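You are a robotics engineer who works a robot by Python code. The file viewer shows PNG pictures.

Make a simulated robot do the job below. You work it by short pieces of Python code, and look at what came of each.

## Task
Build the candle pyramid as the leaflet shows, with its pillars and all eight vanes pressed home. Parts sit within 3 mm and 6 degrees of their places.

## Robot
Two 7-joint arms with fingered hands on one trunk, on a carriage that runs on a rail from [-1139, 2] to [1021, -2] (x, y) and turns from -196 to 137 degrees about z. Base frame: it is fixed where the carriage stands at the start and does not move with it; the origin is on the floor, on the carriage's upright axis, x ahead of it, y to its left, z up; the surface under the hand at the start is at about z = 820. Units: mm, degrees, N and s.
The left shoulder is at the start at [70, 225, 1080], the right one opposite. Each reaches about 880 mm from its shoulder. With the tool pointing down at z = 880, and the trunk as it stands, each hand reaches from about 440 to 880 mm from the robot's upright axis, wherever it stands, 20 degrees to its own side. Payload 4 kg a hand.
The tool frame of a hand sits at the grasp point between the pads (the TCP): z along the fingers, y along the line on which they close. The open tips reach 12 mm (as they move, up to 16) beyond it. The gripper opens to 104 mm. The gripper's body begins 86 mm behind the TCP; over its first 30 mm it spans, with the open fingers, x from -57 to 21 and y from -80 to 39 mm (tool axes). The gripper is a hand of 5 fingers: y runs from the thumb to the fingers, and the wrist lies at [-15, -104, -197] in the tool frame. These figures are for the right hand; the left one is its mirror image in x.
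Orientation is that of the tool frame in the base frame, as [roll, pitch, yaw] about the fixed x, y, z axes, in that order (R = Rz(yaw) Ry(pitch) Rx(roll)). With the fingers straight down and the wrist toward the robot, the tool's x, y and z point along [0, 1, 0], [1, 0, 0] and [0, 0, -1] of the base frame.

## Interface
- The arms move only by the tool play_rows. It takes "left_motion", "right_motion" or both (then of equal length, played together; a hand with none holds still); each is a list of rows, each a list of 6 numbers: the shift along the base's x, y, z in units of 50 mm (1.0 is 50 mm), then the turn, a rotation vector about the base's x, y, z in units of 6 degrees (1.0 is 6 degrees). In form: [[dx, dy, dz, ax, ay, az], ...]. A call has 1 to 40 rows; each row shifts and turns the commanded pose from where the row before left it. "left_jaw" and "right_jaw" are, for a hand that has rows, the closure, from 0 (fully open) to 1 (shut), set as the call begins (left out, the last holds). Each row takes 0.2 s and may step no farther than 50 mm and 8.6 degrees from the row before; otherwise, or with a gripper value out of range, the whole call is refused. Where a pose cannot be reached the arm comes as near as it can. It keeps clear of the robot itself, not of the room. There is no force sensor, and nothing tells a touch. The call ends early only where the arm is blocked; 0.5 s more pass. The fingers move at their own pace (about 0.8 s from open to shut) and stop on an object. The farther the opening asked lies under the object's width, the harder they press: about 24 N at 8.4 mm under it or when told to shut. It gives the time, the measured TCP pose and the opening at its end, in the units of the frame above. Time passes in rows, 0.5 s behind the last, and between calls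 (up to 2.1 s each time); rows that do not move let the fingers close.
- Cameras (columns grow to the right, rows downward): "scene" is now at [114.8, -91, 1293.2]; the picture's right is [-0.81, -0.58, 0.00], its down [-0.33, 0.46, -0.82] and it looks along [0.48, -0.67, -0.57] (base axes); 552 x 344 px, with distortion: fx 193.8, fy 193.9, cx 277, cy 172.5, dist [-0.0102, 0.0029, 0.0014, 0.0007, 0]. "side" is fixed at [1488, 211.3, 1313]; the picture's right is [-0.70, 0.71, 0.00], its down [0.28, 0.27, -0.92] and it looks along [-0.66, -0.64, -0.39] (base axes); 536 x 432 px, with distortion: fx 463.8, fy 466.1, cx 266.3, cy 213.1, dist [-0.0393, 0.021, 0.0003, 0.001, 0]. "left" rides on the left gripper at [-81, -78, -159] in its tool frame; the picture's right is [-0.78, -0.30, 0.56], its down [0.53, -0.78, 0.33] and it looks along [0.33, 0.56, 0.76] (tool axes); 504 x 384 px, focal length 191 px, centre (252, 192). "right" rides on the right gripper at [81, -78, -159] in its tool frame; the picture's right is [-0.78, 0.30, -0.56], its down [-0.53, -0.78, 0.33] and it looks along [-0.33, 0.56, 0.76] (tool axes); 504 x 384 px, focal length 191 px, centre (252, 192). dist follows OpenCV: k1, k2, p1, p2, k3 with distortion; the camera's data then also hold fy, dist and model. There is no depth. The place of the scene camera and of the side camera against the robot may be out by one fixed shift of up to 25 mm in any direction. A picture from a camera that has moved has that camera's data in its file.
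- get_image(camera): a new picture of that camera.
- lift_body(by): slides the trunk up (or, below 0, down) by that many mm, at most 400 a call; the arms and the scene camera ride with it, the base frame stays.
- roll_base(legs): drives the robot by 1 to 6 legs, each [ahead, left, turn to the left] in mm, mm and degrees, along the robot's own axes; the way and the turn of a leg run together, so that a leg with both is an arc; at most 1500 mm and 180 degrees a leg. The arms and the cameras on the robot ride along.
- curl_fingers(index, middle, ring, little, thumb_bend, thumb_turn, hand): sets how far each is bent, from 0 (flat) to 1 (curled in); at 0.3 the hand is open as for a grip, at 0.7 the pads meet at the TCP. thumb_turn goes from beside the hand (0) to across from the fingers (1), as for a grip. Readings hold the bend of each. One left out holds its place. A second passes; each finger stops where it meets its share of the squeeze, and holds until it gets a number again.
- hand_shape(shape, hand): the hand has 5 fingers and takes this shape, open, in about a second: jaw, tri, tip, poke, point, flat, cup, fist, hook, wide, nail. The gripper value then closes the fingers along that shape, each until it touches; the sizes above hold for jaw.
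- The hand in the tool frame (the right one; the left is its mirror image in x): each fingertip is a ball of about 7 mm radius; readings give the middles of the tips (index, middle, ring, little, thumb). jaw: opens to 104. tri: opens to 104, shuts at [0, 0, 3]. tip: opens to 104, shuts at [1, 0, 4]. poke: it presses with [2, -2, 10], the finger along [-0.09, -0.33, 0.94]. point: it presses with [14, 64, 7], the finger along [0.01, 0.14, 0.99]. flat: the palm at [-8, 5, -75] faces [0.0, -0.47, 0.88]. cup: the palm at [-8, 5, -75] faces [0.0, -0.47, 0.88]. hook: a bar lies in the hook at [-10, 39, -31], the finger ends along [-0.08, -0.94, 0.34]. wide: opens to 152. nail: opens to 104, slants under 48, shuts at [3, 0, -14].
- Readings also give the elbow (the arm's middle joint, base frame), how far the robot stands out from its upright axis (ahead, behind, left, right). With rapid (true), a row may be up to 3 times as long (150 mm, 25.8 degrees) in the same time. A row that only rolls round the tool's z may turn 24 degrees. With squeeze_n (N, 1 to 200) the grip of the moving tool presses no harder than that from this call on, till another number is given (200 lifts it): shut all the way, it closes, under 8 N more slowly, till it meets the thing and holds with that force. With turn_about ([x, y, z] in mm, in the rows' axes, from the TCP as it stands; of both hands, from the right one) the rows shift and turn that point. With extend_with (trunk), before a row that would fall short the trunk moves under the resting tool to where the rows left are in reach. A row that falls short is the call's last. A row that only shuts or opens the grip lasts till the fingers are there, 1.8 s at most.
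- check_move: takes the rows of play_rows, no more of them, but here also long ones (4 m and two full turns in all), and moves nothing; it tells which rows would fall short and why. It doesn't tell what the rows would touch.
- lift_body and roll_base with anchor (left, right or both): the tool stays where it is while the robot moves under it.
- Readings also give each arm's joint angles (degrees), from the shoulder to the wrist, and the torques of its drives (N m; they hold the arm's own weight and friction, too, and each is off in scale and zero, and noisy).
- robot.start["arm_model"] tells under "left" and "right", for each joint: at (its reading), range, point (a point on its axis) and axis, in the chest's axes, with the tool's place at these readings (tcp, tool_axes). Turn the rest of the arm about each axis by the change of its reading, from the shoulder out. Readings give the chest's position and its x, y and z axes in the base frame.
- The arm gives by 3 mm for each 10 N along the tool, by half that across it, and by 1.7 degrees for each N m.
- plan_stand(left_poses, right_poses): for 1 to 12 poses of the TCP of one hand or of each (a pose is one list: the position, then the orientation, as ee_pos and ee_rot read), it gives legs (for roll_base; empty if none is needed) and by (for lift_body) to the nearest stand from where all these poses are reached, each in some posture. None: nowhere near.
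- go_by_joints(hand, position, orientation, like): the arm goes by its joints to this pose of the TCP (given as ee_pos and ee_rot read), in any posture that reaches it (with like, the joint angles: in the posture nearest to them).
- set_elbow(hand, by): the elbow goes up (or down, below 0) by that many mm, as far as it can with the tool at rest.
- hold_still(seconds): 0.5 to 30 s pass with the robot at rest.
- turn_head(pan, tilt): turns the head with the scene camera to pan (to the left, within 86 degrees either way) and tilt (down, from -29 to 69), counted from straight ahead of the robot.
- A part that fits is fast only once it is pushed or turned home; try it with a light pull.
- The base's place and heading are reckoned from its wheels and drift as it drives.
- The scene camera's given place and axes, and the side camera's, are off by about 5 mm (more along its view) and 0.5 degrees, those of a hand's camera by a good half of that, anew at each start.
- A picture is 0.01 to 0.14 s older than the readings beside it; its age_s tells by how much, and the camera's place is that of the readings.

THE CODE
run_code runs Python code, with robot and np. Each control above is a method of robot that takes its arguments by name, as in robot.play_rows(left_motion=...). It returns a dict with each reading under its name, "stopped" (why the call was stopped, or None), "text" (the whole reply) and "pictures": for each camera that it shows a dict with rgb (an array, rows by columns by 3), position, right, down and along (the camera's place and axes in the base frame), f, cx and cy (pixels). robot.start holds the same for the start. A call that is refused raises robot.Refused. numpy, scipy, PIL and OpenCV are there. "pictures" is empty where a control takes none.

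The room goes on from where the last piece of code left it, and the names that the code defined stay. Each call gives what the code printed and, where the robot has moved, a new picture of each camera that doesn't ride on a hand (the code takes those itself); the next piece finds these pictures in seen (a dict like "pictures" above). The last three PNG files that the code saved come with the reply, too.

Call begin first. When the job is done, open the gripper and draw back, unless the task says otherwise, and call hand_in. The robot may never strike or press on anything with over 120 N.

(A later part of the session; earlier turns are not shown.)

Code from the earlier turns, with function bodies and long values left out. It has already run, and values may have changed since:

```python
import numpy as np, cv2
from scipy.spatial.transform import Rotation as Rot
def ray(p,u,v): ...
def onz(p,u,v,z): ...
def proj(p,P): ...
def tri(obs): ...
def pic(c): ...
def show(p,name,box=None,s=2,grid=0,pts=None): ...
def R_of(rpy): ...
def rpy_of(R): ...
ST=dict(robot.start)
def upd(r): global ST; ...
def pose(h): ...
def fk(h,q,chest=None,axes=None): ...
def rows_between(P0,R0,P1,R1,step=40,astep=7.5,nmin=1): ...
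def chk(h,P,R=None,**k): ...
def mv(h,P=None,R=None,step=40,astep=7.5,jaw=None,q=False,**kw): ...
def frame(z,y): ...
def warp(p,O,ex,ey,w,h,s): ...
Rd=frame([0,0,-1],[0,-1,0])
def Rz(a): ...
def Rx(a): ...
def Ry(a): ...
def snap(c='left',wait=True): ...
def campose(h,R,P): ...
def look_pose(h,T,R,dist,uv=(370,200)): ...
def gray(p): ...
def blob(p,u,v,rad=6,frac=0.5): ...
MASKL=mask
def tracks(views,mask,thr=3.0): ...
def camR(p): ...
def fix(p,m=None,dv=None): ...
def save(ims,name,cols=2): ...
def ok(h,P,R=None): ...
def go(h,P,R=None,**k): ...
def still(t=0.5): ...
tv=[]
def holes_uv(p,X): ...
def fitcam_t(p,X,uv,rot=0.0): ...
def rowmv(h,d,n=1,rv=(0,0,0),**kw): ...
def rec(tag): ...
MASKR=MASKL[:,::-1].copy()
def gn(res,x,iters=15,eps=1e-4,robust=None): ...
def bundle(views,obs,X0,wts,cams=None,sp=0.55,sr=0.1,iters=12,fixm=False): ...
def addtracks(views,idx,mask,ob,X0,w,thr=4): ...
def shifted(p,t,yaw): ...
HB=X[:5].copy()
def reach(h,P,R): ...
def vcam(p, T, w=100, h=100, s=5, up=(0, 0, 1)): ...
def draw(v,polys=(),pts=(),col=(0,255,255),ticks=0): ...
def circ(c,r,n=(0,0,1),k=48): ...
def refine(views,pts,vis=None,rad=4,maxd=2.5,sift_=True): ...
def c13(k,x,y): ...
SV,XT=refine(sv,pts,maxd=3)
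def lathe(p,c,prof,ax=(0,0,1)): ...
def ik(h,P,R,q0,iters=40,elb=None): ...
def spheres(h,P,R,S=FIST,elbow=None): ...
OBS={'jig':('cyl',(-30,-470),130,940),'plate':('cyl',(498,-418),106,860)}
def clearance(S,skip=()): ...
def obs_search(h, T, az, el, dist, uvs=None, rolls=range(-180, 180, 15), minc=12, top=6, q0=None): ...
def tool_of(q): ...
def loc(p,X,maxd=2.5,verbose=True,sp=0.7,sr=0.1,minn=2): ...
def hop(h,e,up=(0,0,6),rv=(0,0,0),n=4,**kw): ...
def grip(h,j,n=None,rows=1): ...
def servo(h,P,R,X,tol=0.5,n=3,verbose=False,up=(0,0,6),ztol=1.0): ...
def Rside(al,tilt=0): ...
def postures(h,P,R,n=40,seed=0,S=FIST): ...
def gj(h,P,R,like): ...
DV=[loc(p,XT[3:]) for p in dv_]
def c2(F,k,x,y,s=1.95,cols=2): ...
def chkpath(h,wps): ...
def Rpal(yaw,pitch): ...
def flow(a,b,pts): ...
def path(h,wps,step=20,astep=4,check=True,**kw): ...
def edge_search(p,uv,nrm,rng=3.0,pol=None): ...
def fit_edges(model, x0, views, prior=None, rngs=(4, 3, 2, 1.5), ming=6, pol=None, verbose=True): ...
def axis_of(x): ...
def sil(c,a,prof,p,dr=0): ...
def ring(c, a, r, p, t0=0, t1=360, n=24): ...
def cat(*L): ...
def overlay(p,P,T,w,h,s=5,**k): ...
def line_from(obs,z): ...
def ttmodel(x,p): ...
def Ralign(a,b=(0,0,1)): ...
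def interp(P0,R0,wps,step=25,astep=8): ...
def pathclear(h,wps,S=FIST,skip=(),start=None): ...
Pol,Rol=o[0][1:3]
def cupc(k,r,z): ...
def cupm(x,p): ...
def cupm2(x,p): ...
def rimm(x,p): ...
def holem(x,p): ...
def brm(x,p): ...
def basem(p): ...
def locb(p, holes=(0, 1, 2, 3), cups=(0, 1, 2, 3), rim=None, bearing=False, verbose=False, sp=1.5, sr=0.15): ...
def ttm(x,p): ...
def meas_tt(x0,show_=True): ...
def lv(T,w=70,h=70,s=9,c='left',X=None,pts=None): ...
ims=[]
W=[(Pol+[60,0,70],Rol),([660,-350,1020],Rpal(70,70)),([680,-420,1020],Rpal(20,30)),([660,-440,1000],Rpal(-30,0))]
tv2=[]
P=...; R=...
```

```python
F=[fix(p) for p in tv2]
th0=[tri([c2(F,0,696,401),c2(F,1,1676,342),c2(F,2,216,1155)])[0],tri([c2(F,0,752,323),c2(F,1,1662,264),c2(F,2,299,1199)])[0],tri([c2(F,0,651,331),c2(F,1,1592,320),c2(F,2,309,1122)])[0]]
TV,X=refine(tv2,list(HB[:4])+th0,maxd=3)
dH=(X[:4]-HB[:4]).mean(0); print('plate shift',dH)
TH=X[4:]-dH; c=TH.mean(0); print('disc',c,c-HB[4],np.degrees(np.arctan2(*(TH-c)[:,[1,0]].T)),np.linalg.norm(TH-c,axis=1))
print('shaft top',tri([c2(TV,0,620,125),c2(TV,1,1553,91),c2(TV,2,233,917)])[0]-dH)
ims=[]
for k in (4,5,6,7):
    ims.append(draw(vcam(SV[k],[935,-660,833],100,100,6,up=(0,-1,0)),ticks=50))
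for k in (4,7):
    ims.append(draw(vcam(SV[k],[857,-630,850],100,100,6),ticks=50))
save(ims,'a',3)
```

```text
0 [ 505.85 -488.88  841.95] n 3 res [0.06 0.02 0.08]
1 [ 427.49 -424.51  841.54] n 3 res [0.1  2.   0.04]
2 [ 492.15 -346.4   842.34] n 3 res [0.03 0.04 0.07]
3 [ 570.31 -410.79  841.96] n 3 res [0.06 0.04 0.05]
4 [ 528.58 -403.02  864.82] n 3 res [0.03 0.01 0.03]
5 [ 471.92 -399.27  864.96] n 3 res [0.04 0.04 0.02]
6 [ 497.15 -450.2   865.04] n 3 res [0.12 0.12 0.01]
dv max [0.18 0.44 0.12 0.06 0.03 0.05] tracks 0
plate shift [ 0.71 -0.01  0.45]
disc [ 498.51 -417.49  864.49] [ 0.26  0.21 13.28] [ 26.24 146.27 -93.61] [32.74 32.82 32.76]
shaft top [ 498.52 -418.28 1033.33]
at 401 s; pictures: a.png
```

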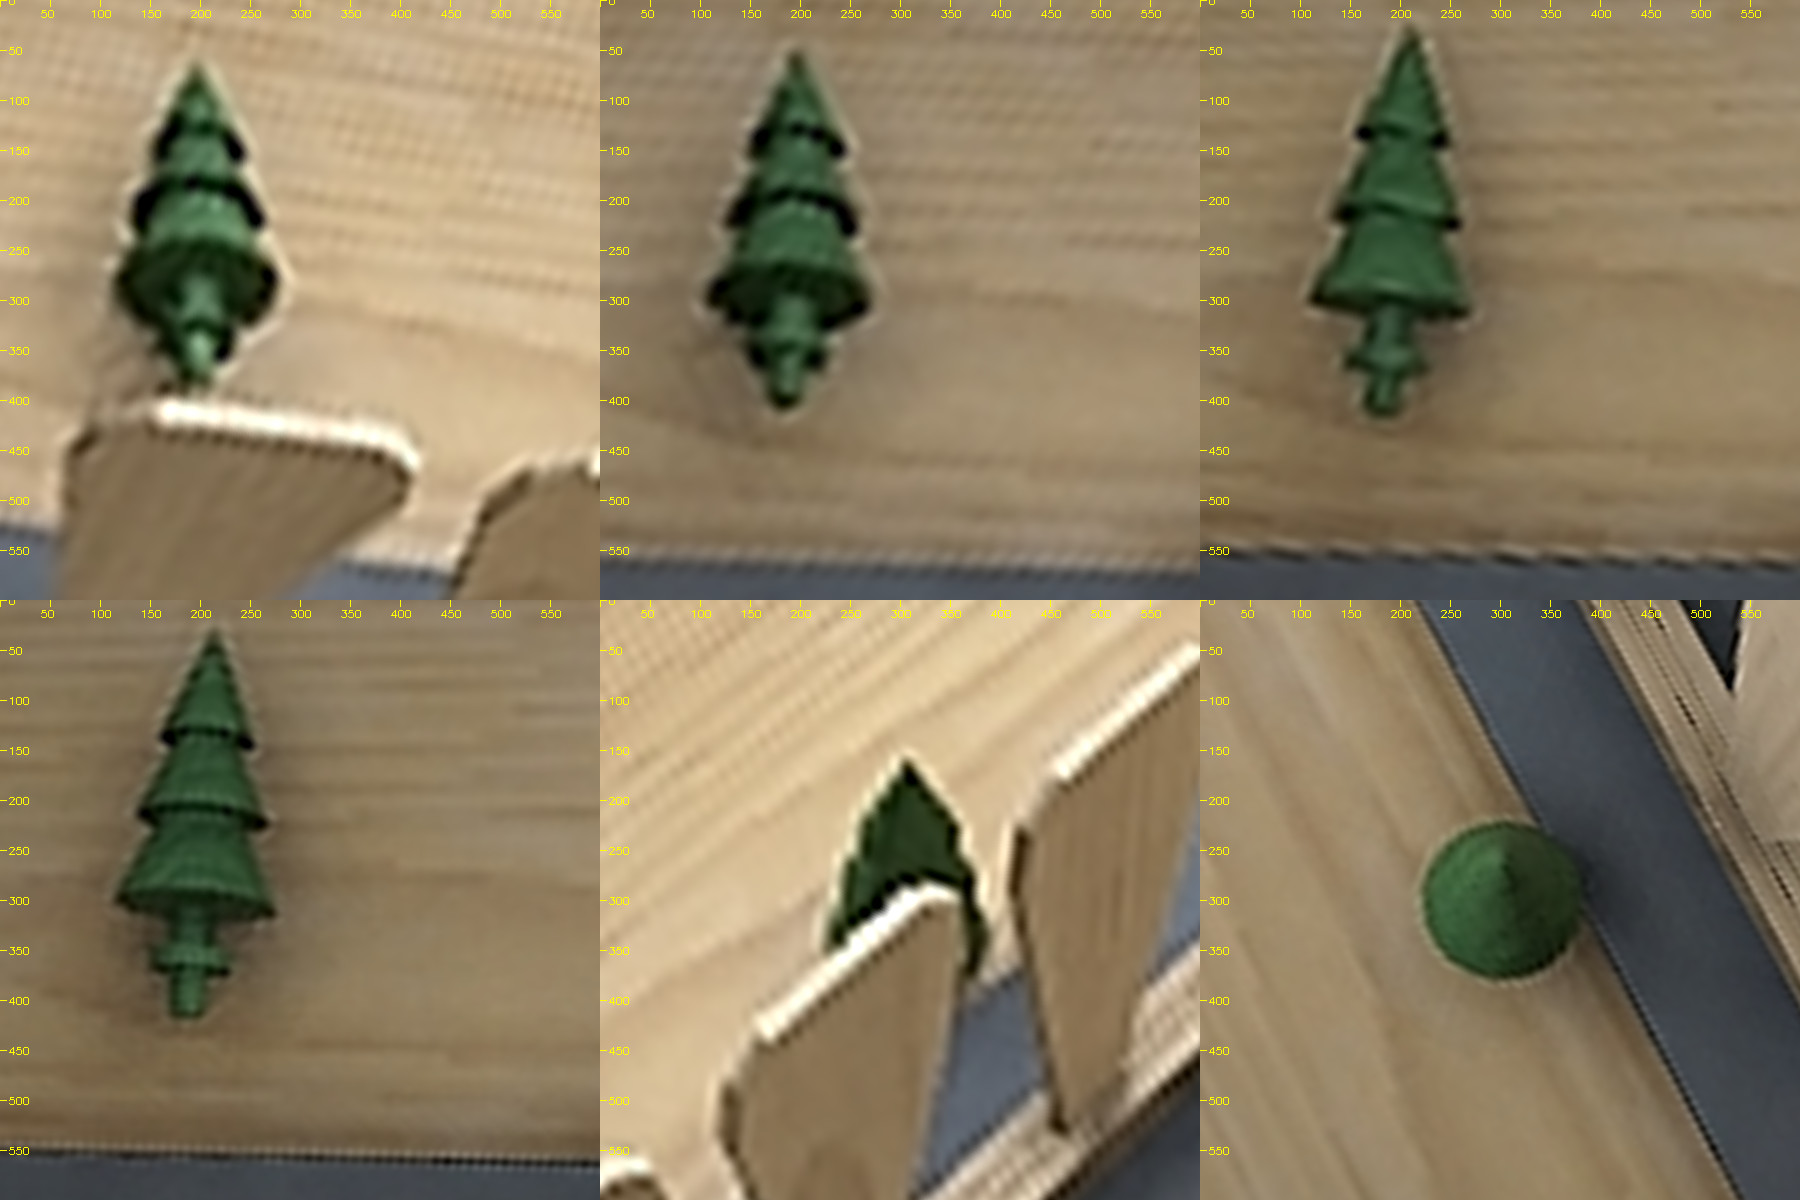

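```python
TREE=[(0,3),(8,3),(8,6.5),(10.5,6.5),(12,3.5),(18.5,3.5),(18.5,13),(33,7.5),(33,11),(46,5),(46,7.7),(66,0.4)]
def treem(x,p):
    a=axis_of(x); c=x[:3]
    return cat(ring(c+a*19,a,13,p,-100,100,14),sil(c,a,[(z,7.7-(z-46)*0.365) for z in range(48,65,2)],p))
def vc(k,T,w,s,x,y,**kw): return (vcam(SV[k],T,w,w,s,**kw),x,y)
tA,e=tri([vc(2,[930,-550,855],130,5,282,175),vc(3,[930,-550,855],130,5,321,200),vc(5,[930,-550,855],130,5,350,347)]); print('A tip',tA,e)
tB,e=tri([vc(4,[857,-630,850],100,6,307,160),vc(7,[857,-630,850],100,6,303,250)]); print('B tip',tB,e)
up=dict(up=(0,-1,0))
tC,e=tri([vc(4,[935,-660,833],100,6,195,62,**up),vc(5,[935,-660,833],100,6,195,52,**up),vc(6,[935,-660,833],100,6,211,27,**up),vc(7,[935,-660,833],100,6,213,28,**up)]); print('C tip',tC,e)
pC,e=tri([vc(5,[935,-660,833],100,6,185,400,**up),vc(6,[935,-660,833],100,6,181,413,**up),vc(7,[935,-660,833],100,6,186,414,**up)]); print('C peg',pC,e,np.linalg.norm(pC-tC))
# pillars
def pilm(x,p):
    a=axis_of(x); c=x[:3]  # c = top shoulder centre
    return cat(ring(c,a,8.8,p,-80,80,8),ring(c,a,8.8,p,100,140,3),ring(c,a,8.8,p,220,260,3),sil(c,a,[(z,8.8) for z in(-3,-6,-9,-12)],p))
PIL=[]
for xx in (932,887,842,797):
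    k=[p for p in SV[:6] if (lambda uv:10<uv[0]<494 and 10<uv[1]<374 and MASKL[int(uv[1]),int(uv[0])]>0)(proj(p,[xx,-495,998])[0])]
    PIL.append(fit_edges(pilm,[xx,-495,997.5,0,0],k,prior=[5,5,5,.01,.01],rngs=(4,3,2,1.5)))
ims=[overlay(p,np.concatenate([pilm(x,p)[0] for x in PIL]),[865,-495,990],190,70,5) for p in SV[1:5]]
ims+=[draw(vcam(SV[k],[990,-590,890],480,160,2),ticks=50) for k in(2,4)]
save(ims,'a',2)
```

```text
A tip [ 938.35 -543.89  897.11] [0.7, 0.5, 0.9]
B tip [ 855.6  -628.85  889.07] [0.7, 0.7]
C tip [ 951.99 -707.29  825.02] [0.6, 0.8, 0.2, 0.7]
C peg [ 953.96 -641.2   837.37] [0.2, 0.3, 0.5] 67.26226930660283
fit [ 931.96 -495.34  996.42    0.      0.  ] sd [0.09 0.09 0.11 0.01 0.01] ['18/22 med 0.64', '21/22 med 0.42', '15/22 med 0.63', '11/22 med 0.68']
fit [ 886.02 -494.82  997.86   -0.     -0.  ] sd [0.07 0.07 0.09 0.01 0.01] ['22/22 med 0.78', '22/22 med 0.66', '15/22 med 0.66', '21/22 med 0.85', '20/22 med 0.40', '11/22 med 0.67']
fit [ 843.13 -494.09  999.11   -0.      0.  ] sd [0.09 0.07 0.13 0.01 0.01] ['21/22 med 1.00', '22/22 med 0.22', '20/22 med 1.22', '19/22 med 0.86', '17/22 med 0.60']
fit [ 792.7  -501.69  993.57   -0.     -0.  ] sd [0.14 0.27 0.27 0.01 0.01] ['22/22 med 0.71', '22/22 med 0.48']
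at 401 s; pictures: a.png
```

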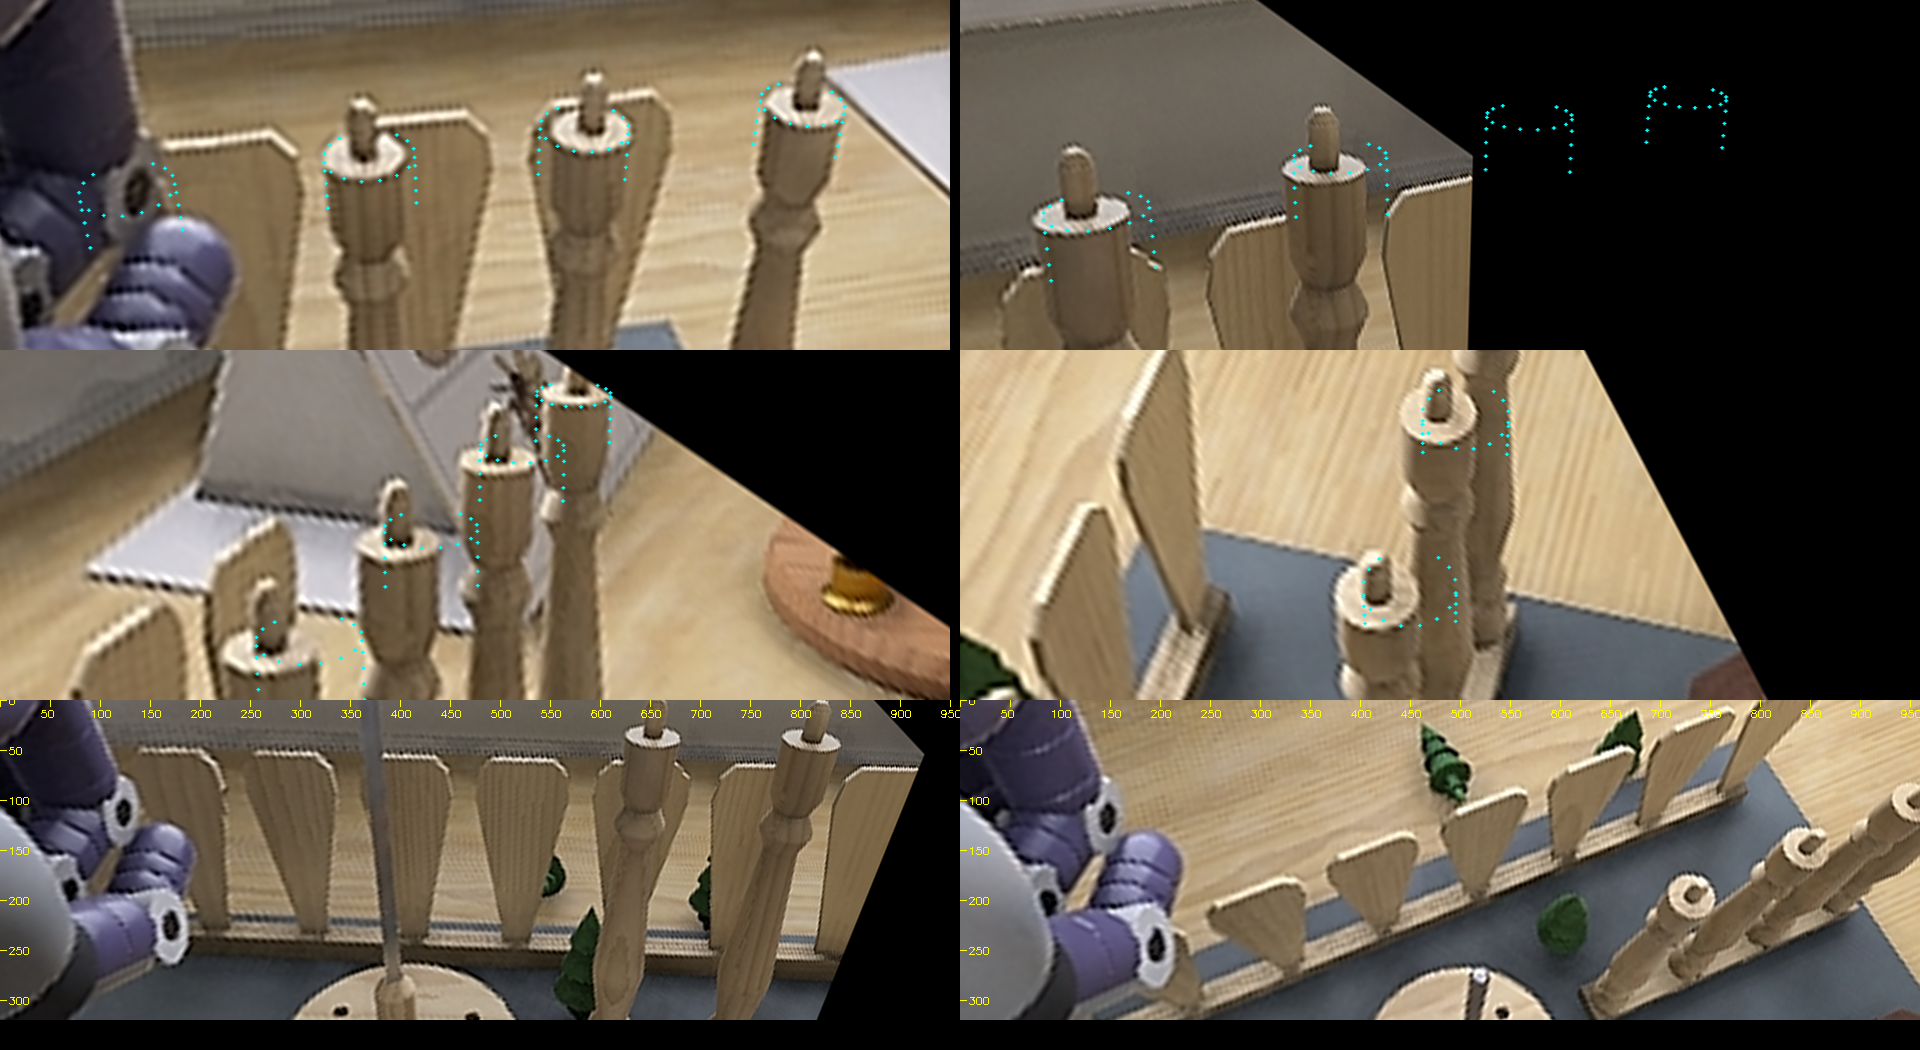

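```python
def pilm(x,p,r=8.0):
    a=axis_of(x); c=x[:3]
    return cat(ring(c,a,r,p,-80,80,8),ring(c,a,r,p,100,140,3),ring(c,a,r,p,220,260,3),sil(c,a,[(z,r) for z in(-3,-6,-9,-12)],p))
def vis(p,X,m=10):
    if (np.array(X)-p['position'])@p['along']<20: return False
    u,v=proj(p,X)[0]; return m<u<504-m and m<v<384-m and (MASKL if p['cam']=='left' else MASKR)[int(v),int(u)]>0
PIL=[]
for xx in (931,886,841,796):
    k=[p for p in SV[:6]+DV if vis(p,[xx,-501,998])]
    PIL.append(fit_edges(pilm,[xx,-501,995.5,0,0],k,prior=[5,5,5,.01,.01],rngs=(3,2,1.5)))
ims=[overlay(p,np.concatenate([pilm(x,p)[0] for x in PIL]),[865,-501,990],190,70,5) for p in SV[1:5]]
def planeview(p,y,x0=1230,z0=970,w=480,h=150,s=2): return warp(p,np.array([x0,y,z0],float),np.array([-1.,0,0]),np.array([0,0,-1.]),w,h,s)
TVs=[fix(p) for p in tv]
for y in (-590,-596):
    ims+=[planeview(SV[2],y),planeview(SV[4],y)]
save(ims,'a',2)
```

```text
fit [ 933.3  -501.8   993.63   -0.      0.  ] sd [0.05 0.06 0.07 0.01 0.01] ['22/22 med 0.22', '21/22 med 0.17', '22/22 med 0.22', '22/22 med 0.09', '22/22 med 0.14', '21/22 med 0.09']
fit [ 886.4  -501.41  993.68   -0.      0.  ] sd [0.04 0.04 0.05 0.01 0.01] ['22/22 med 0.17', '22/22 med 0.09', '21/22 med 0.17', '22/22 med 0.21', '22/22 med 0.23', '22/22 med 0.13', '22/22 med 0.10', '22/22 med 0.18', '22/22 med 0.16', '22/22 med 0.19']
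fit [ 839.51 -501.04  993.82    0.      0.  ] sd [0.04 0.05 0.07 0.01 0.01] ['22/22 med 0.18', '22/22 med 0.18', '22/22 med 0.16', '22/22 med 0.23', '21/22 med 0.29', '22/22 med 0.18', '22/22 med 0.18', '22/22 med 0.22', '22/22 med 0.15']
fit [ 792.66 -500.58  993.88   -0.      0.  ] sd [0.05 0.07 0.08 0.01 0.01] ['22/22 med 0.13', '22/22 med 0.19', '22/22 med 0.20', '22/22 med 0.18', '22/22 med 0.25', '22/22 med 0.13', '22/22 med 0.15']
at 401 s; pictures: a.png
```

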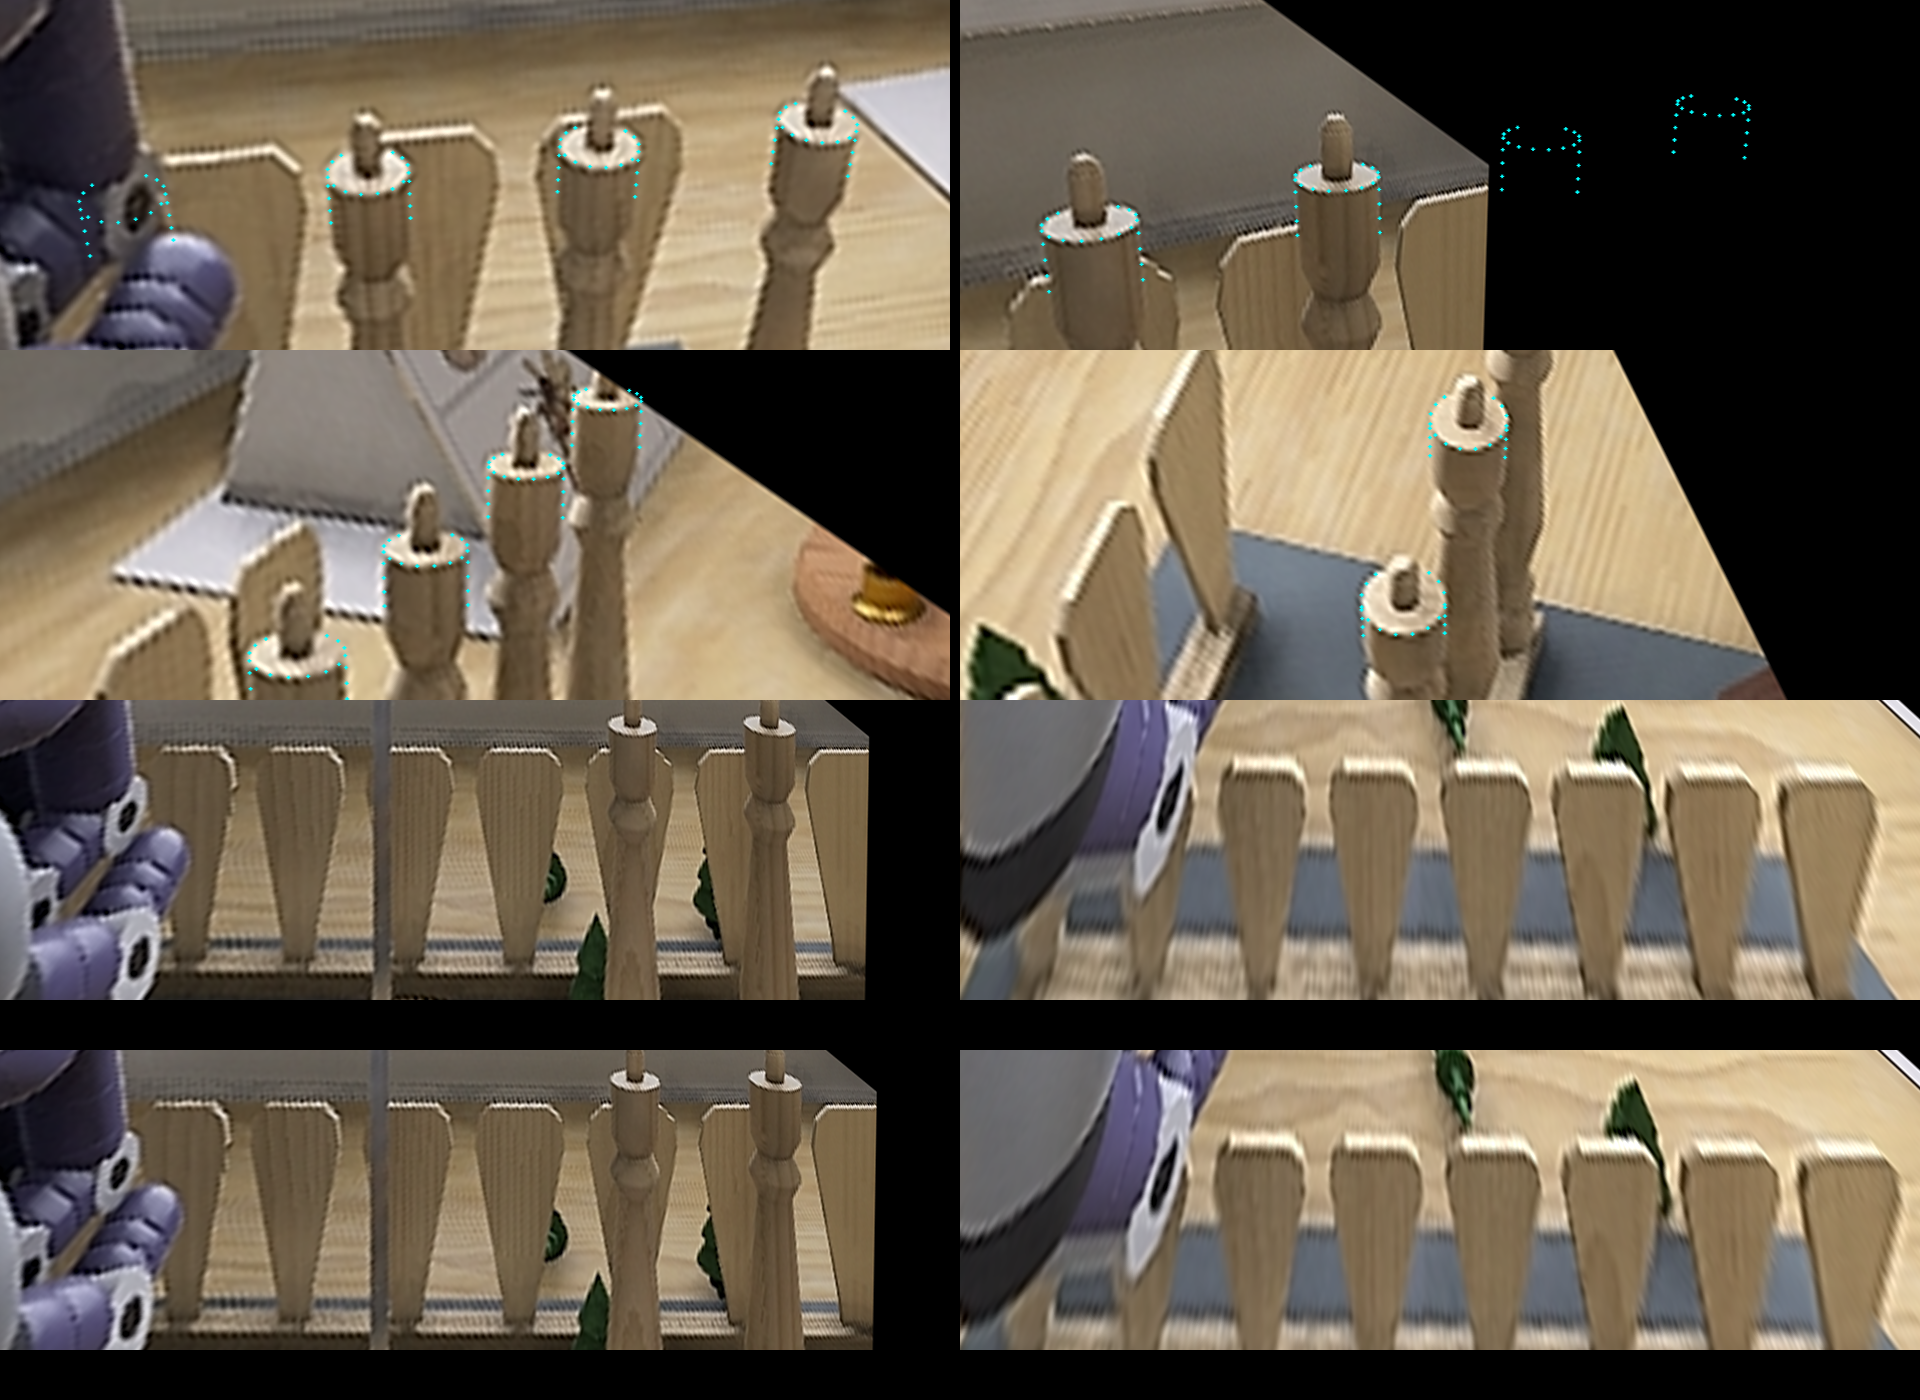

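```python
from scipy.spatial import cKDTree
def caps(L,step=6):
    out=[]
    for ch in L:
        ch=np.array(ch,float)
        for a,b in zip(ch[:-1],ch[1:]):
            n=max(2,int(np.linalg.norm(b[:3]-a[:3])/step)+1); out+=list(a+(b-a)*np.linspace(0,1,n)[:,None])
    return np.array(out)
def hand_model(w=20,h='left'):
    # tri shape, tips at +-w; right-hand coordinates, mirrored for the left
    d=w-12
    L=[[(0,-w-1,2.5,8.3),(2,-24.6-.85*d,-17.4,9),(5,-33-.45*d,-51,11.5),(8,-31,-75,16),(4,-35,-100,18)],
       [(8.8,w,4,7.3),(9,20.6+.85*d,-9.6,8),(10,30.4+.55*d,-36.4,9.5),(10,31,-83,11)],
       [(-8.8,w,4,7.3),(-9,28+.85*d,-8,8),(-9,42+.55*d,-35,9.5),(-9,37,-80,11)],
       [(-25,-7.5,-56,7),(-26,0,-42,8),(-27,25,-40,9.5),(-28,33,-82,11)],
       [(-37,-8,-62,6.5),(-39,-1,-49,7.5),(-42,20,-49,9),(-46,25,-86,11)]]
    for x in(6,-8,-22,-36,-43): L.append([(x,28,-88,14),(x*.85-2,-20,-105,15),(x*.55-7,-50,-128,20)])
    L+=[[(-15,-55,-132,36),(-15,-80,-165,40),(-15,-104,-197,50)],[(81,-78,-159,24),(60,-88,-172,14),(10,-100,-190,14)]]
    S=caps(L)
    if h=='left': S[:,0]*=-1
    return S
def rodpts(c,z0,z1,r): return [[c[0],c[1],z,r] for z in np.arange(z0,z1+1,4)]
VX=np.array([804.5+55*i for i in range(8)])
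def vanepts(x,y=-583): return [[x+u,y,z,2] for z in np.arange(843,950,4) for u in np.linspace(-1,1,9)*min(7+(z-843)*0.15,20.5-max(z-938,0)*0.5)]
CL={}
for i,p_ in enumerate(PIL): CL['pil%d'%(4-i)]=rodpts(p_,840,996,8.3)+rodpts(p_,996,1004,3.5)
for i,x_ in enumerate(VX): CL['vane%d'%(i+1)]=vanepts(x_)
CL['prack']=[[x_,y_,z_,3] for x_ in range(785,944,5) for y_ in(-509,-501,-493) for z_ in(835,841)]
CL['vrack']=[[x_,y_,840,3] for x_ in range(792,1205,5) for y_ in(-586,-580)]
CL['treeA']=rodpts(tA,846,875,11)+rodpts(tA,875,893,5); CL['treeB']=rodpts(tB,838,867,11)+rodpts(tB,867,885,5)
CL['treeC']=[np.r_[pC+(tC-pC)*t,12] for t in np.linspace(.25,.8,8)]
CL['shaft']=rodpts(HB[4],860,900,8)+rodpts(HB[4],900,1032,3.2)
def mkclear(skip=()):
    names=[k for k in CL if k not in skip]; A=np.concatenate([np.array(CL[k],float) for k in names]); lab=np.concatenate([[i]*len(CL[k]) for i,k in enumerate(names)]); T=cKDTree(A[:,:3])
    def f(S,P,R,floor=822):
        C=P+S[:,:3]@R.T; d,i=T.query(C,k=6); dd=d-A[i,3]-S[:,3:4]; k=np.unravel_index(dd.argmin(),dd.shape)
        fl=(C[:,2]-S[:,3]-floor).min()
        return (round(float(dd.min()),1),names[lab[i[k]]],S[k[0],:3].round().tolist()) if dd.min()<fl else (round(float(fl),1),'floor',None)
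    return f
def Rgr(yaw,th=0,pitch=0,h='left'): return Rz(yaw)@Ry(th if h=='left' else -th)@Rx(pitch)@Rd
HL=hand_model(20)
def search(T,skip,yaws,ths,ps,top=4,S=HL,floor=822):
    f=mkclear(skip); out=[]
    for y in yaws:
        for th in ths:
            for p in ps:
                R=Rgr(y,th,p); P=T-R@[0,1,3.3]; out.append((f(S,P,R,floor),y,th,p))
    out.sort(key=lambda o:-o[0][0])
    for o in out[:top]: print('  ',o)
    return out
print(Rgr(0,20)[:,2])
TA=np.array([tA[0],tA[1],tA[2]-38]); TB=np.array([tB[0],tB[1],tB[2]-38])
for skip in (['treeA'],['treeA','pil4'],['treeA','vane3','vane4'],['treeA','pil4','vane3','vane4']):
    for ps in ([0],[-10,-15],[-20,-25,-30,-35]):
        print(skip,ps); search(TA,skip,range(-110,50,5),range(-30,50,5),ps,2,floor=830)
print('B'); search(TB,['treeB'],range(-75,0,5),range(0,30,5),[0],6);
```

```text
[-0.34  0.   -0.94]
['treeA'] [0]
   ((-2.9, 'pil4', [-5.0, 10.0, -94.0]), -95, -10, 0)
   ((-3.3, 'vane3', [39.0, -1.0, -49.0]), -110, -5, 0)
['treeA'] [-10, -15]
   ((-2.2, 'pil4', [-6.0, 22.0, -90.0]), -80, -10, -15)
   ((-2.2, 'pil4', [-5.0, 4.0, -96.0]), -45, -5, -15)
['treeA'] [-20, -25, -30, -35]
   ((6.9, 'vane3', [9.0, 35.0, -8.0]), -35, 5, -35)
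   ((6.4, 'vane3', [9.0, 35.0, -8.0]), -40, 5, -35)
['treeA', 'pil4'] [0]
   ((12.4, 'vane4', [-9.0, 27.0, -10.0]), 45, 45, 0)
   ((11.4, 'vane4', [-9.0, 27.0, -10.0]), 45, 40, 0)
['treeA', 'pil4'] [-10, -15]
   ((14.3, 'prack', [-1.0, -24.0, -4.0]), 45, 40, -10)
   ((14.1, 'vane4', [-9.0, 24.0, -3.0]), 45, 35, -10)
['treeA', 'pil4'] [-20, -25, -30, -35]
   ((14.9, 'floor', None), -105, -30, -20)
   ((14.9, 'floor', None), -90, -30, -20)
['treeA', 'vane3', 'vane4'] [0]
   ((16.4, 'vane2', [9.0, 46.0, -35.0]), -70, 5, 0)
   ((16.4, 'vane5', [36.0, -30.0, -113.0]), -65, 5, 0)
['treeA', 'vane3', 'vane4'] [-10, -15]
   ((13.0, 'pil4', [-5.0, 4.0, -96.0]), -65, 0, -10)
   ((12.7, 'vane5', [37.0, -25.0, -109.0]), -70, 0, -10)
['treeA', 'vane3', 'vane4'] [-20, -25, -30, -35]
   ((12.3, 'vane2', [9.0, 45.0, -41.0]), -110, 45, -20)
   ((11.5, 'vane5', [-8.0, -31.0, -75.0]), -110, 40, -20)
['treeA', 'pil4', 'vane3', 'vane4'] [0]
   ((18.8, 'pil3', [-10.0, 31.0, -83.0]), -75, -5, 0)
   ((18.7, 'vane2', [9.0, 46.0, -35.0]), -80, 0, 0)
['treeA', 'pil4', 'vane3', 'vane4'] [-10, -15]
   ((17.8, 'floor', None), -90, -10, -10)
   ((17.8, 'floor', None), -85, -10, -10)
['treeA', 'pil4', 'vane3', 'vane4'] [-20, -25, -30, -35]
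   ((14.9, 'floor', None), -105, -30, -20)
   ((14.9, 'floor', None), -90, -30, -20)
B
   ((19.5, 'floor', None), -75, 10, 0)
   ((19.5, 'floor', None), -70, 10, 0)
   ((19.5, 'floor', None), -65, 10, 0)
   ((19.1, 'vane2', [-8.0, -31.0, -75.0]), -75, 5, 0)
   ((18.8, 'floor', None), -75, 15, 0)
   ((18.8, 'floor', None), -70, 15, 0)
at 401 s; pictures: none, as the robot has not moved
```

```python
f=mkclear(['treeA','pil4'])
for p in (0,-8):
    print('pitch',p)
    for th in (0,10,20,30,40):
        print(th,[(y,f(HL,TA-Rgr(y,th,p)@[0,1,3.3],Rgr(y,th,p),830)[0]) for y in range(-30,61,15)])
f=mkclear([])
print('insertion, hole at 0 deg')
T=np.array([HB[4][0]+33,HB[4][1],864.5+21])
for th in (0,10,20,30,40):
    print(th,[(y,f(HL,T-Rgr(y,th)@[0,1,3.3],Rgr(y,th),865)[0]) for y in range(-90,91,15)])
```

```text
pitch 0
0 [(-30, -11.6), (-15, -12.1), (0, -10.2), (15, -10.2), (30, -6.9), (45, -22.0), (60, -36.6)]
10 [(-30, -14.5), (-15, -13.9), (0, -12.1), (15, -10.4), (30, -3.8), (45, 1.4), (60, -15.9)]
20 [(-30, -14.1), (-15, -13.7), (0, -10.9), (15, -9.6), (30, -0.9), (45, 6.7), (60, 6.3)]
30 [(-30, -15.3), (-15, -13.4), (0, -11.0), (15, -9.1), (30, 1.8), (45, 9.6), (60, 10.9)]
40 [(-30, -15.5), (-15, -14.5), (0, -10.9), (15, -7.8), (30, 4.9), (45, 11.4), (60, 14.4)]
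pitch -8
0 [(-30, -11.0), (-15, -5.8), (0, -6.3), (15, -8.3), (30, -6.8), (45, -21.3), (60, -35.1)]
10 [(-30, -13.8), (-15, -9.0), (0, -9.7), (15, -6.0), (30, -3.2), (45, -5.6), (60, -17.2)]
20 [(-30, -13.7), (-15, -10.2), (0, -10.0), (15, -4.2), (30, 5.2), (45, 0.2), (60, -1.8)]
30 [(-30, -15.2), (-15, -12.2), (0, -9.2), (15, -2.7), (30, 8.3), (45, 12.3), (60, 3.5)]
40 [(-30, -15.0), (-15, -14.4), (0, -10.5), (15, -1.5), (30, 10.1), (45, 14.1), (60, 7.3)]
insertion, hole at 0 deg
0 [(-90, -8.7), (-75, -12.1), (-60, -8.0), (-45, -1.3), (-30, 4.7), (-15, 9.4), (0, 10.9), (15, 10.1), (30, 6.6), (45, -1.6), (60, -10.0), (75, -18.6), (90, -17.4)]
10 [(-90, -12.2), (-75, -10.2), (-60, -5.9), (-45, -0.0), (-30, 4.7), (-15, 10.1), (0, 11.0), (15, 11.0), (30, 11.0), (45, 7.3), (60, 0.9), (75, -6.6), (90, -13.4)]
20 [(-90, -9.9), (-75, -8.9), (-60, -3.7), (-45, 0.1), (-30, 4.9), (-15, 9.5), (0, 9.5), (15, 9.5), (30, 9.5), (45, 7.4), (60, 1.8), (75, -4.3), (90, -11.3)]
30 [(-90, -9.2), (-75, -6.9), (-60, -2.4), (-45, 0.7), (-30, 5.5), (-15, 8.2), (0, 8.2), (15, 8.2), (30, 8.2), (45, 7.5), (60, 1.9), (75, -3.2), (90, -9.4)]
40 [(-90, -9.2), (-75, -4.9), (-60, -1.9), (-45, 1.5), (-30, 6.3), (-15, 7.0), (0, 7.0), (15, 7.0), (30, 7.0), (45, 7.0), (60, 2.0), (75, -2.8), (90, -7.9)]
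at 401 s; pictures: none, as the robot has not moved
```

```python
RB=Rgr(-70,5); PB=TB-RB@[0,1,3.3]
print(PB,mkclear(['treeB'])(HL,PB,RB))
print(chkpath('left',[([650,-500,1090],RB),([PB[0],PB[1],1090],RB),(PB,RB)])[:400])
for dz in (0,-60,-120):
    ch=np.array(ST['chest position'])+[0,0,dz]; sh=ch+[225,-70,0]; print(dz,np.linalg.norm(PB+RB@[15,-104,-197]-sh))
print(chkpath('left',[([520,-470,1000],RB),([496,-450,890],RB)])[:100])
OBS['lefthand']=('cyl',(520,-480),70,1200)
o=obs_search('right',[496,-450,868],180,13,190,top=5)
```

```text
[ 856.64 -628.78  854.35] (16.3, 'vane2', [-8.0, -31.0, -75.0])
every row is in reach
left fingertips at the last pose, as now bent (base frame): [[864.0, -624.0, 913.0], [870.0, -638.0, 911.0], [878.0, -652.0, 914.0], [883.0, -664.0, 917.0], [836.0, -616.0, 876.0]]
0 660.1830529554143
-60 632.2731711550587
-120 609.0131874725022
every row is in reach
left fingertips at the last pose, as now bent (base frame): [[503.0, -445.0, 9
48 P [ 443. -586.  955.] q [ 39.  33. -71.  44.   5.  73.  15.] (27.6, 'lefthand', 0) (52, 110) roll -15 mg 42
46 P [ 434. -600.  918.] q [ 42.  30. -81.  35.  13.  71.  25.] (25.8, 'leaflet', 1) (52, 110) roll 0 mg 33
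45 P [ 464. -331.  930.] q [ 30.  51. -74.  83. 134. -71. 104.] (24.8, 'disc', 2) (82, 190) roll -135 mg 30
44 P [ 461. -330.  942.] q [  1.  34. -26.  76. 114. -91.  86.] (24.5, 'plate', 0) (122, 110) roll -150 mg 24
42 P [ 448. -584.  941.] q [ 41.  34. -76.  45.   5.  70.  14.] (21.8, 'lefthand', 0) (82, 110) roll -15 mg 43
at 401 s; pictures: scene, side
```

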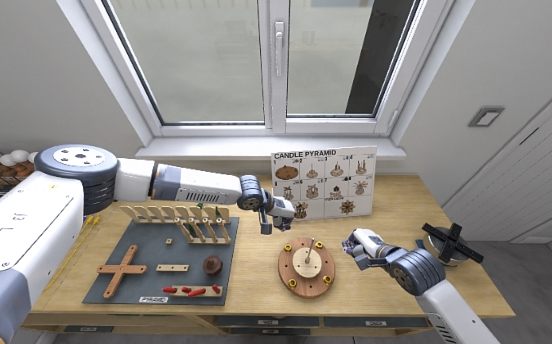

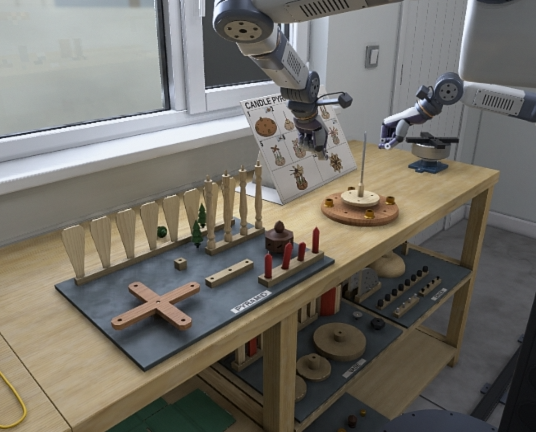

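```python
go('left',[650,-500,1130],RB,q=True); go('right',[330,-420,1060],q=True)
upd(robot.lift_body(by=-60)); print(ST['left_ee_pos'],ST['right_ee_pos'],ST['chest position'])
o=obs_search('right',[496,-450,868],180,12,190,top=4,rolls=range(-165,-100,15),uvs=[(u,v) for u in(60,82,110) for v in(130,190,240)])
Por,Ror=o[0][1:3]
def RpalR(yaw,pitch): return Rz(-yaw)@Rx(pitch)@Rd
W=[([330,-400,1010],RpalR(20,30)),([350,-350,1010],RpalR(70,70)),(Por+[-70,0,60],Ror),(Por,Ror)]
print(pathclear('right',W,skip=['lefthand']),chkpath('right',W)[:300])
```

```text
[651.2, -499.3, 1072.8] [332.1, -419.5, 1000.3] [595.6, -0.5, 1321.9]
59 P [ 449. -322.  956.] q [ 40.  58. -86.  89. 150. -76.  90.] (45.1, 'disc', 2) (60, 130) roll -135 mg 14
57 P [ 460. -378. 1009.] q [  7.  38. -23.  87. 132. -98. 144.] (40.0, 'lefthand', 2) (60, 130) roll -105 mg 17
53 P [ 467. -365.  987.] q [ 15.  44. -36.  88. 131. -95. 148.] (33.2, 'disc', 0) (60, 190) roll -105 mg 20
51 P [ 461. -340.  961.] q [ 18.  51. -47.  91. 130. -88. 130.] (31.0, 'disc', 2) (60, 190) roll -120 mg 27
(45.1, 'disc', 2, array([ 449., -322.,  956.])) every row is in reach
right fingertips at the last pose, as now bent (base frame): [[395.0, -336.0, 936.0], [389.0, -326.0, 945.0], [380.0, -316.0, 955.0], [372.0, -308.0, 961.0], [440.0, -326.0, 924.0]]
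at 405 s; pictures: scene, side
```

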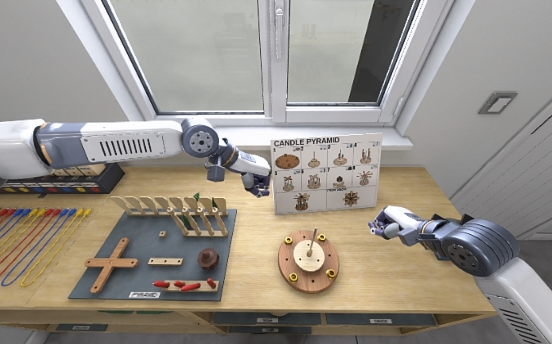

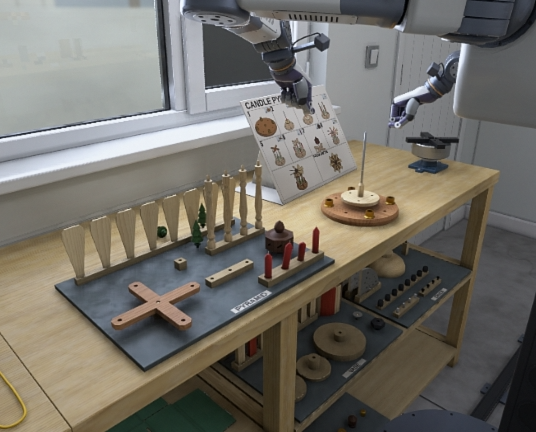

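```python
path('right',W,step=30,astep=7); still()
ar=draw(vcam(loc(snap('right'),np.r_[HB[:4],TH],minn=1),[498,-430,880],200,120,5),pts=np.r_[HB,TH])
path('left',[([PB[0],PB[1],1090],RB)],step=30)
upd(robot.hand_shape(shape='tri',hand='left')); grip('left',0.70)
path('left',[(PB+[0,0,130],RB),(PB+[0,0,55],RB)],step=15); still()
q=fix(snap())
xB=fit_edges(treem,[tB[0],tB[1],tB[2]-66.5,0,0],[q,SV[6],SV[7]],prior=[3,3,1,.01,.01],rngs=(3,2,1.5))
save([ar,overlay(q,treem(xB,q)[0],TB,120,120,5)],'a')
```

```text
right at [ 447.  -321.5  955.2] err [-1.87  0.76 -0.92] q [3.0, 41.5, -24.9, 89.3, 118.9, -97.9, 111.2] elbow [150.8, -107.4, 1062.2] tips [[5.8, -6.6, -56.9], [-9.1, -7.3, -57.3], [19.6, 18.1, -18.8]]
loc: too few 0
left at [ 859.3 -626.6 1090.7] err [2.66 2.18 0.7 ] q [89.9, 47.0, -95.8, 67.1, 126.0, -66.2, -57.5] elbow [1055.5, -315.6, 1315.0] tips [[-6.2, -6.3, -57.8], [8.8, -6.2, -57.6], [-18.9, 17.8, -18.6]]
gap 29.5 tips [[-9.3, 22.3, 4.4], [9.5, 21.9, 3.1], [24.7, -7.2, -55.5], [37.0, -7.3, -62.4], [-0.8, -21.0, 2.5]]
left at [ 857.6 -630.7  908.1] err [ 0.96 -1.92 -1.25] q [70.1, 38.2, -93.1, 51.1, 127.7, -56.6, -74.2] elbow [1019.6, -330.1, 1221.7] tips [[-9.3, 22.3, 4.4], [9.1, 22.0, 4.4], [0.3, -22.9, 3.4]]
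fit [ 856.93 -629.53  821.37    0.      0.  ] sd [0.08 0.09 0.52 0.01 0.01] ['32/32 med 0.76', '30/32 med 0.40', '25/32 med 0.49']
at 420 s; pictures: scene, side, a.png
```

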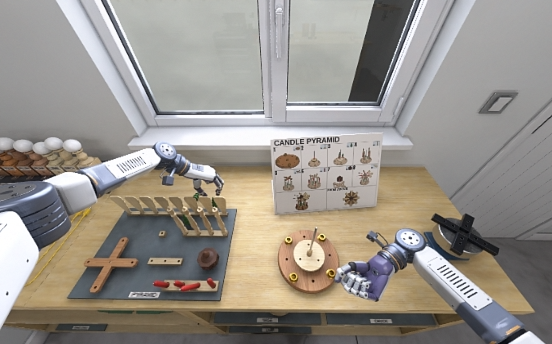

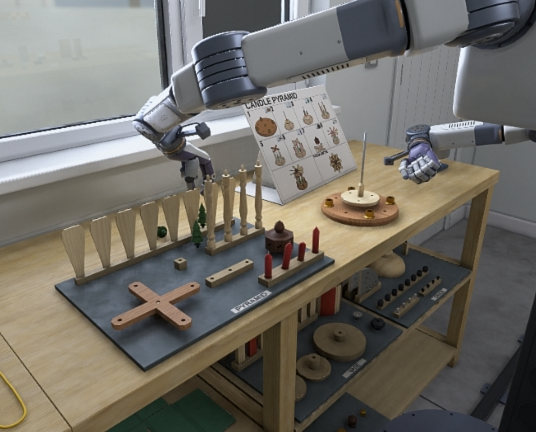

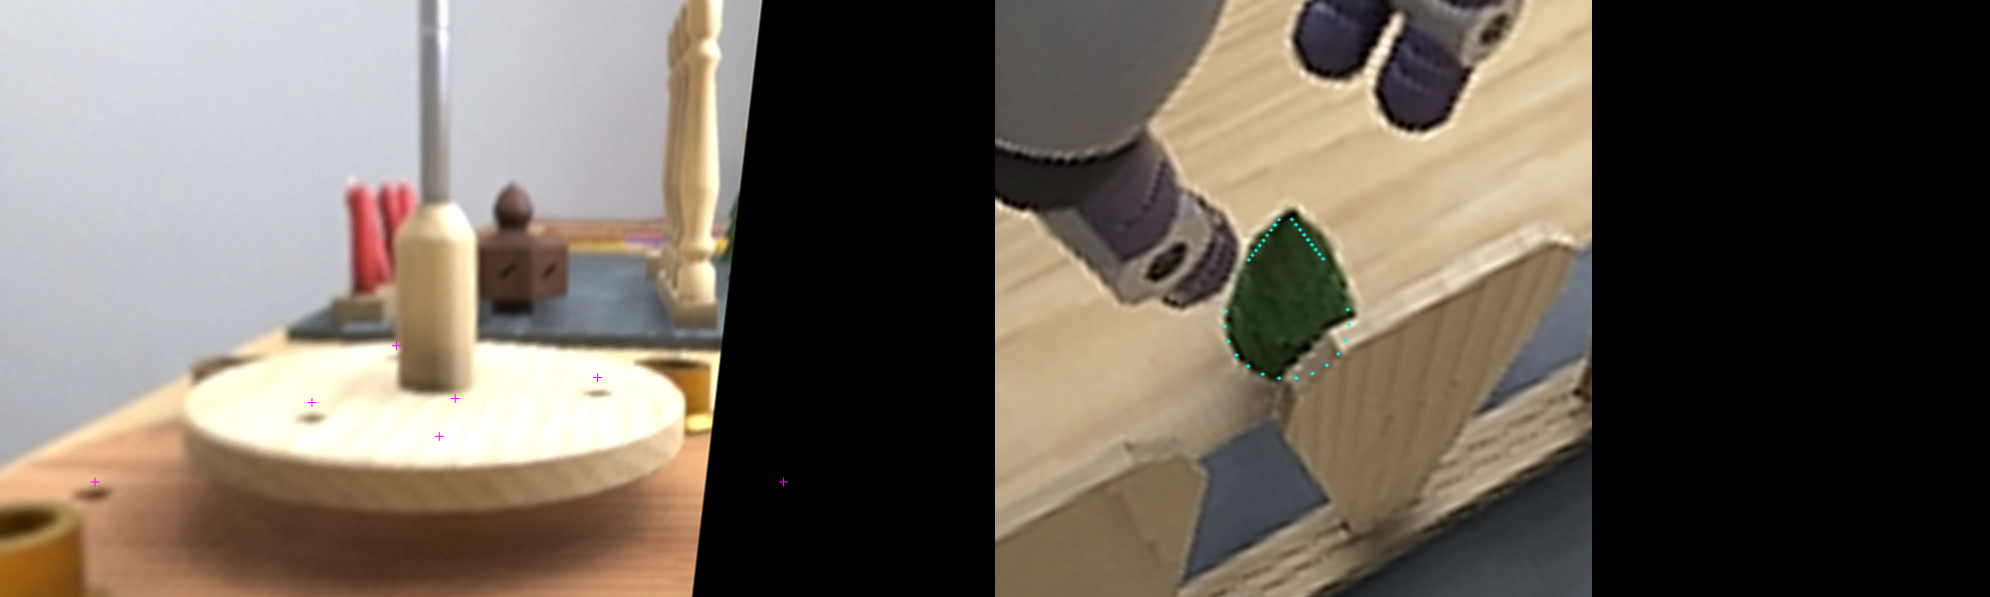

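```python
def tree_in(q,x0,pr=(3,3,.01,.01,.01)):
    def m(x,p):
        a=axis_of(x); c=x[:3]; return cat(ring(c+a*19,a,13,p,-100,100,14),ring(c+a*33.3,a,11,p,90,115,2),ring(c+a*33.3,a,11,p,-115,-90,2),ring(c+a*46.3,a,7.7,p,100,120,2),ring(c+a*46.3,a,7.7,p,-120,-100,2),sil(c,a,[(z,8.3-(z-46)*0.365) for z in range(58,67,3)],p))
    return fit_edges(m,x0,[q],prior=pr,rngs=(2.5,2,1.5),pol=(1,.7,1)),m
xB,m=tree_in(q,[856,-629.3,822,0,0]); P,R=tool_of(q)
tgt=np.r_[xB[:2],822+29]-RB@[0,1,3.3]; d=tgt-P; print(d)
rowmv('left',np.r_[d[:2],-20],n=3,rv=np.degrees(Rot.from_matrix(RB@R.T).as_rotvec())); rowmv('left',(0,0,d[2]+20),n=7); still()
q2=fix(snap()); xB2,m=tree_in(q2,xB); P,R=tool_of(q2); print('tree notch in tool',R.T@(xB2[:3]+[0,0,29]-P))
save([overlay(q,m(xB,q)[0],TB,90,90,8),overlay(q2,m(xB2,q2)[0],TB,90,90,8)],'a')
```

```text
fit [ 856.78 -629.07  822.     -0.      0.  ] sd [0.14 0.2  0.01 0.01 0.01] ['28/28 med 0.49']
[  1.05   0.96 -55.33]
fit [ 856.81 -627.32  822.      0.     -0.  ] sd [0.13 0.18 0.01 0.01 0.01] ['22/28 med 0.32']
tree notch in tool [-1.26 -1.03  2.57]
at 423 s; pictures: scene, side, a.png
```

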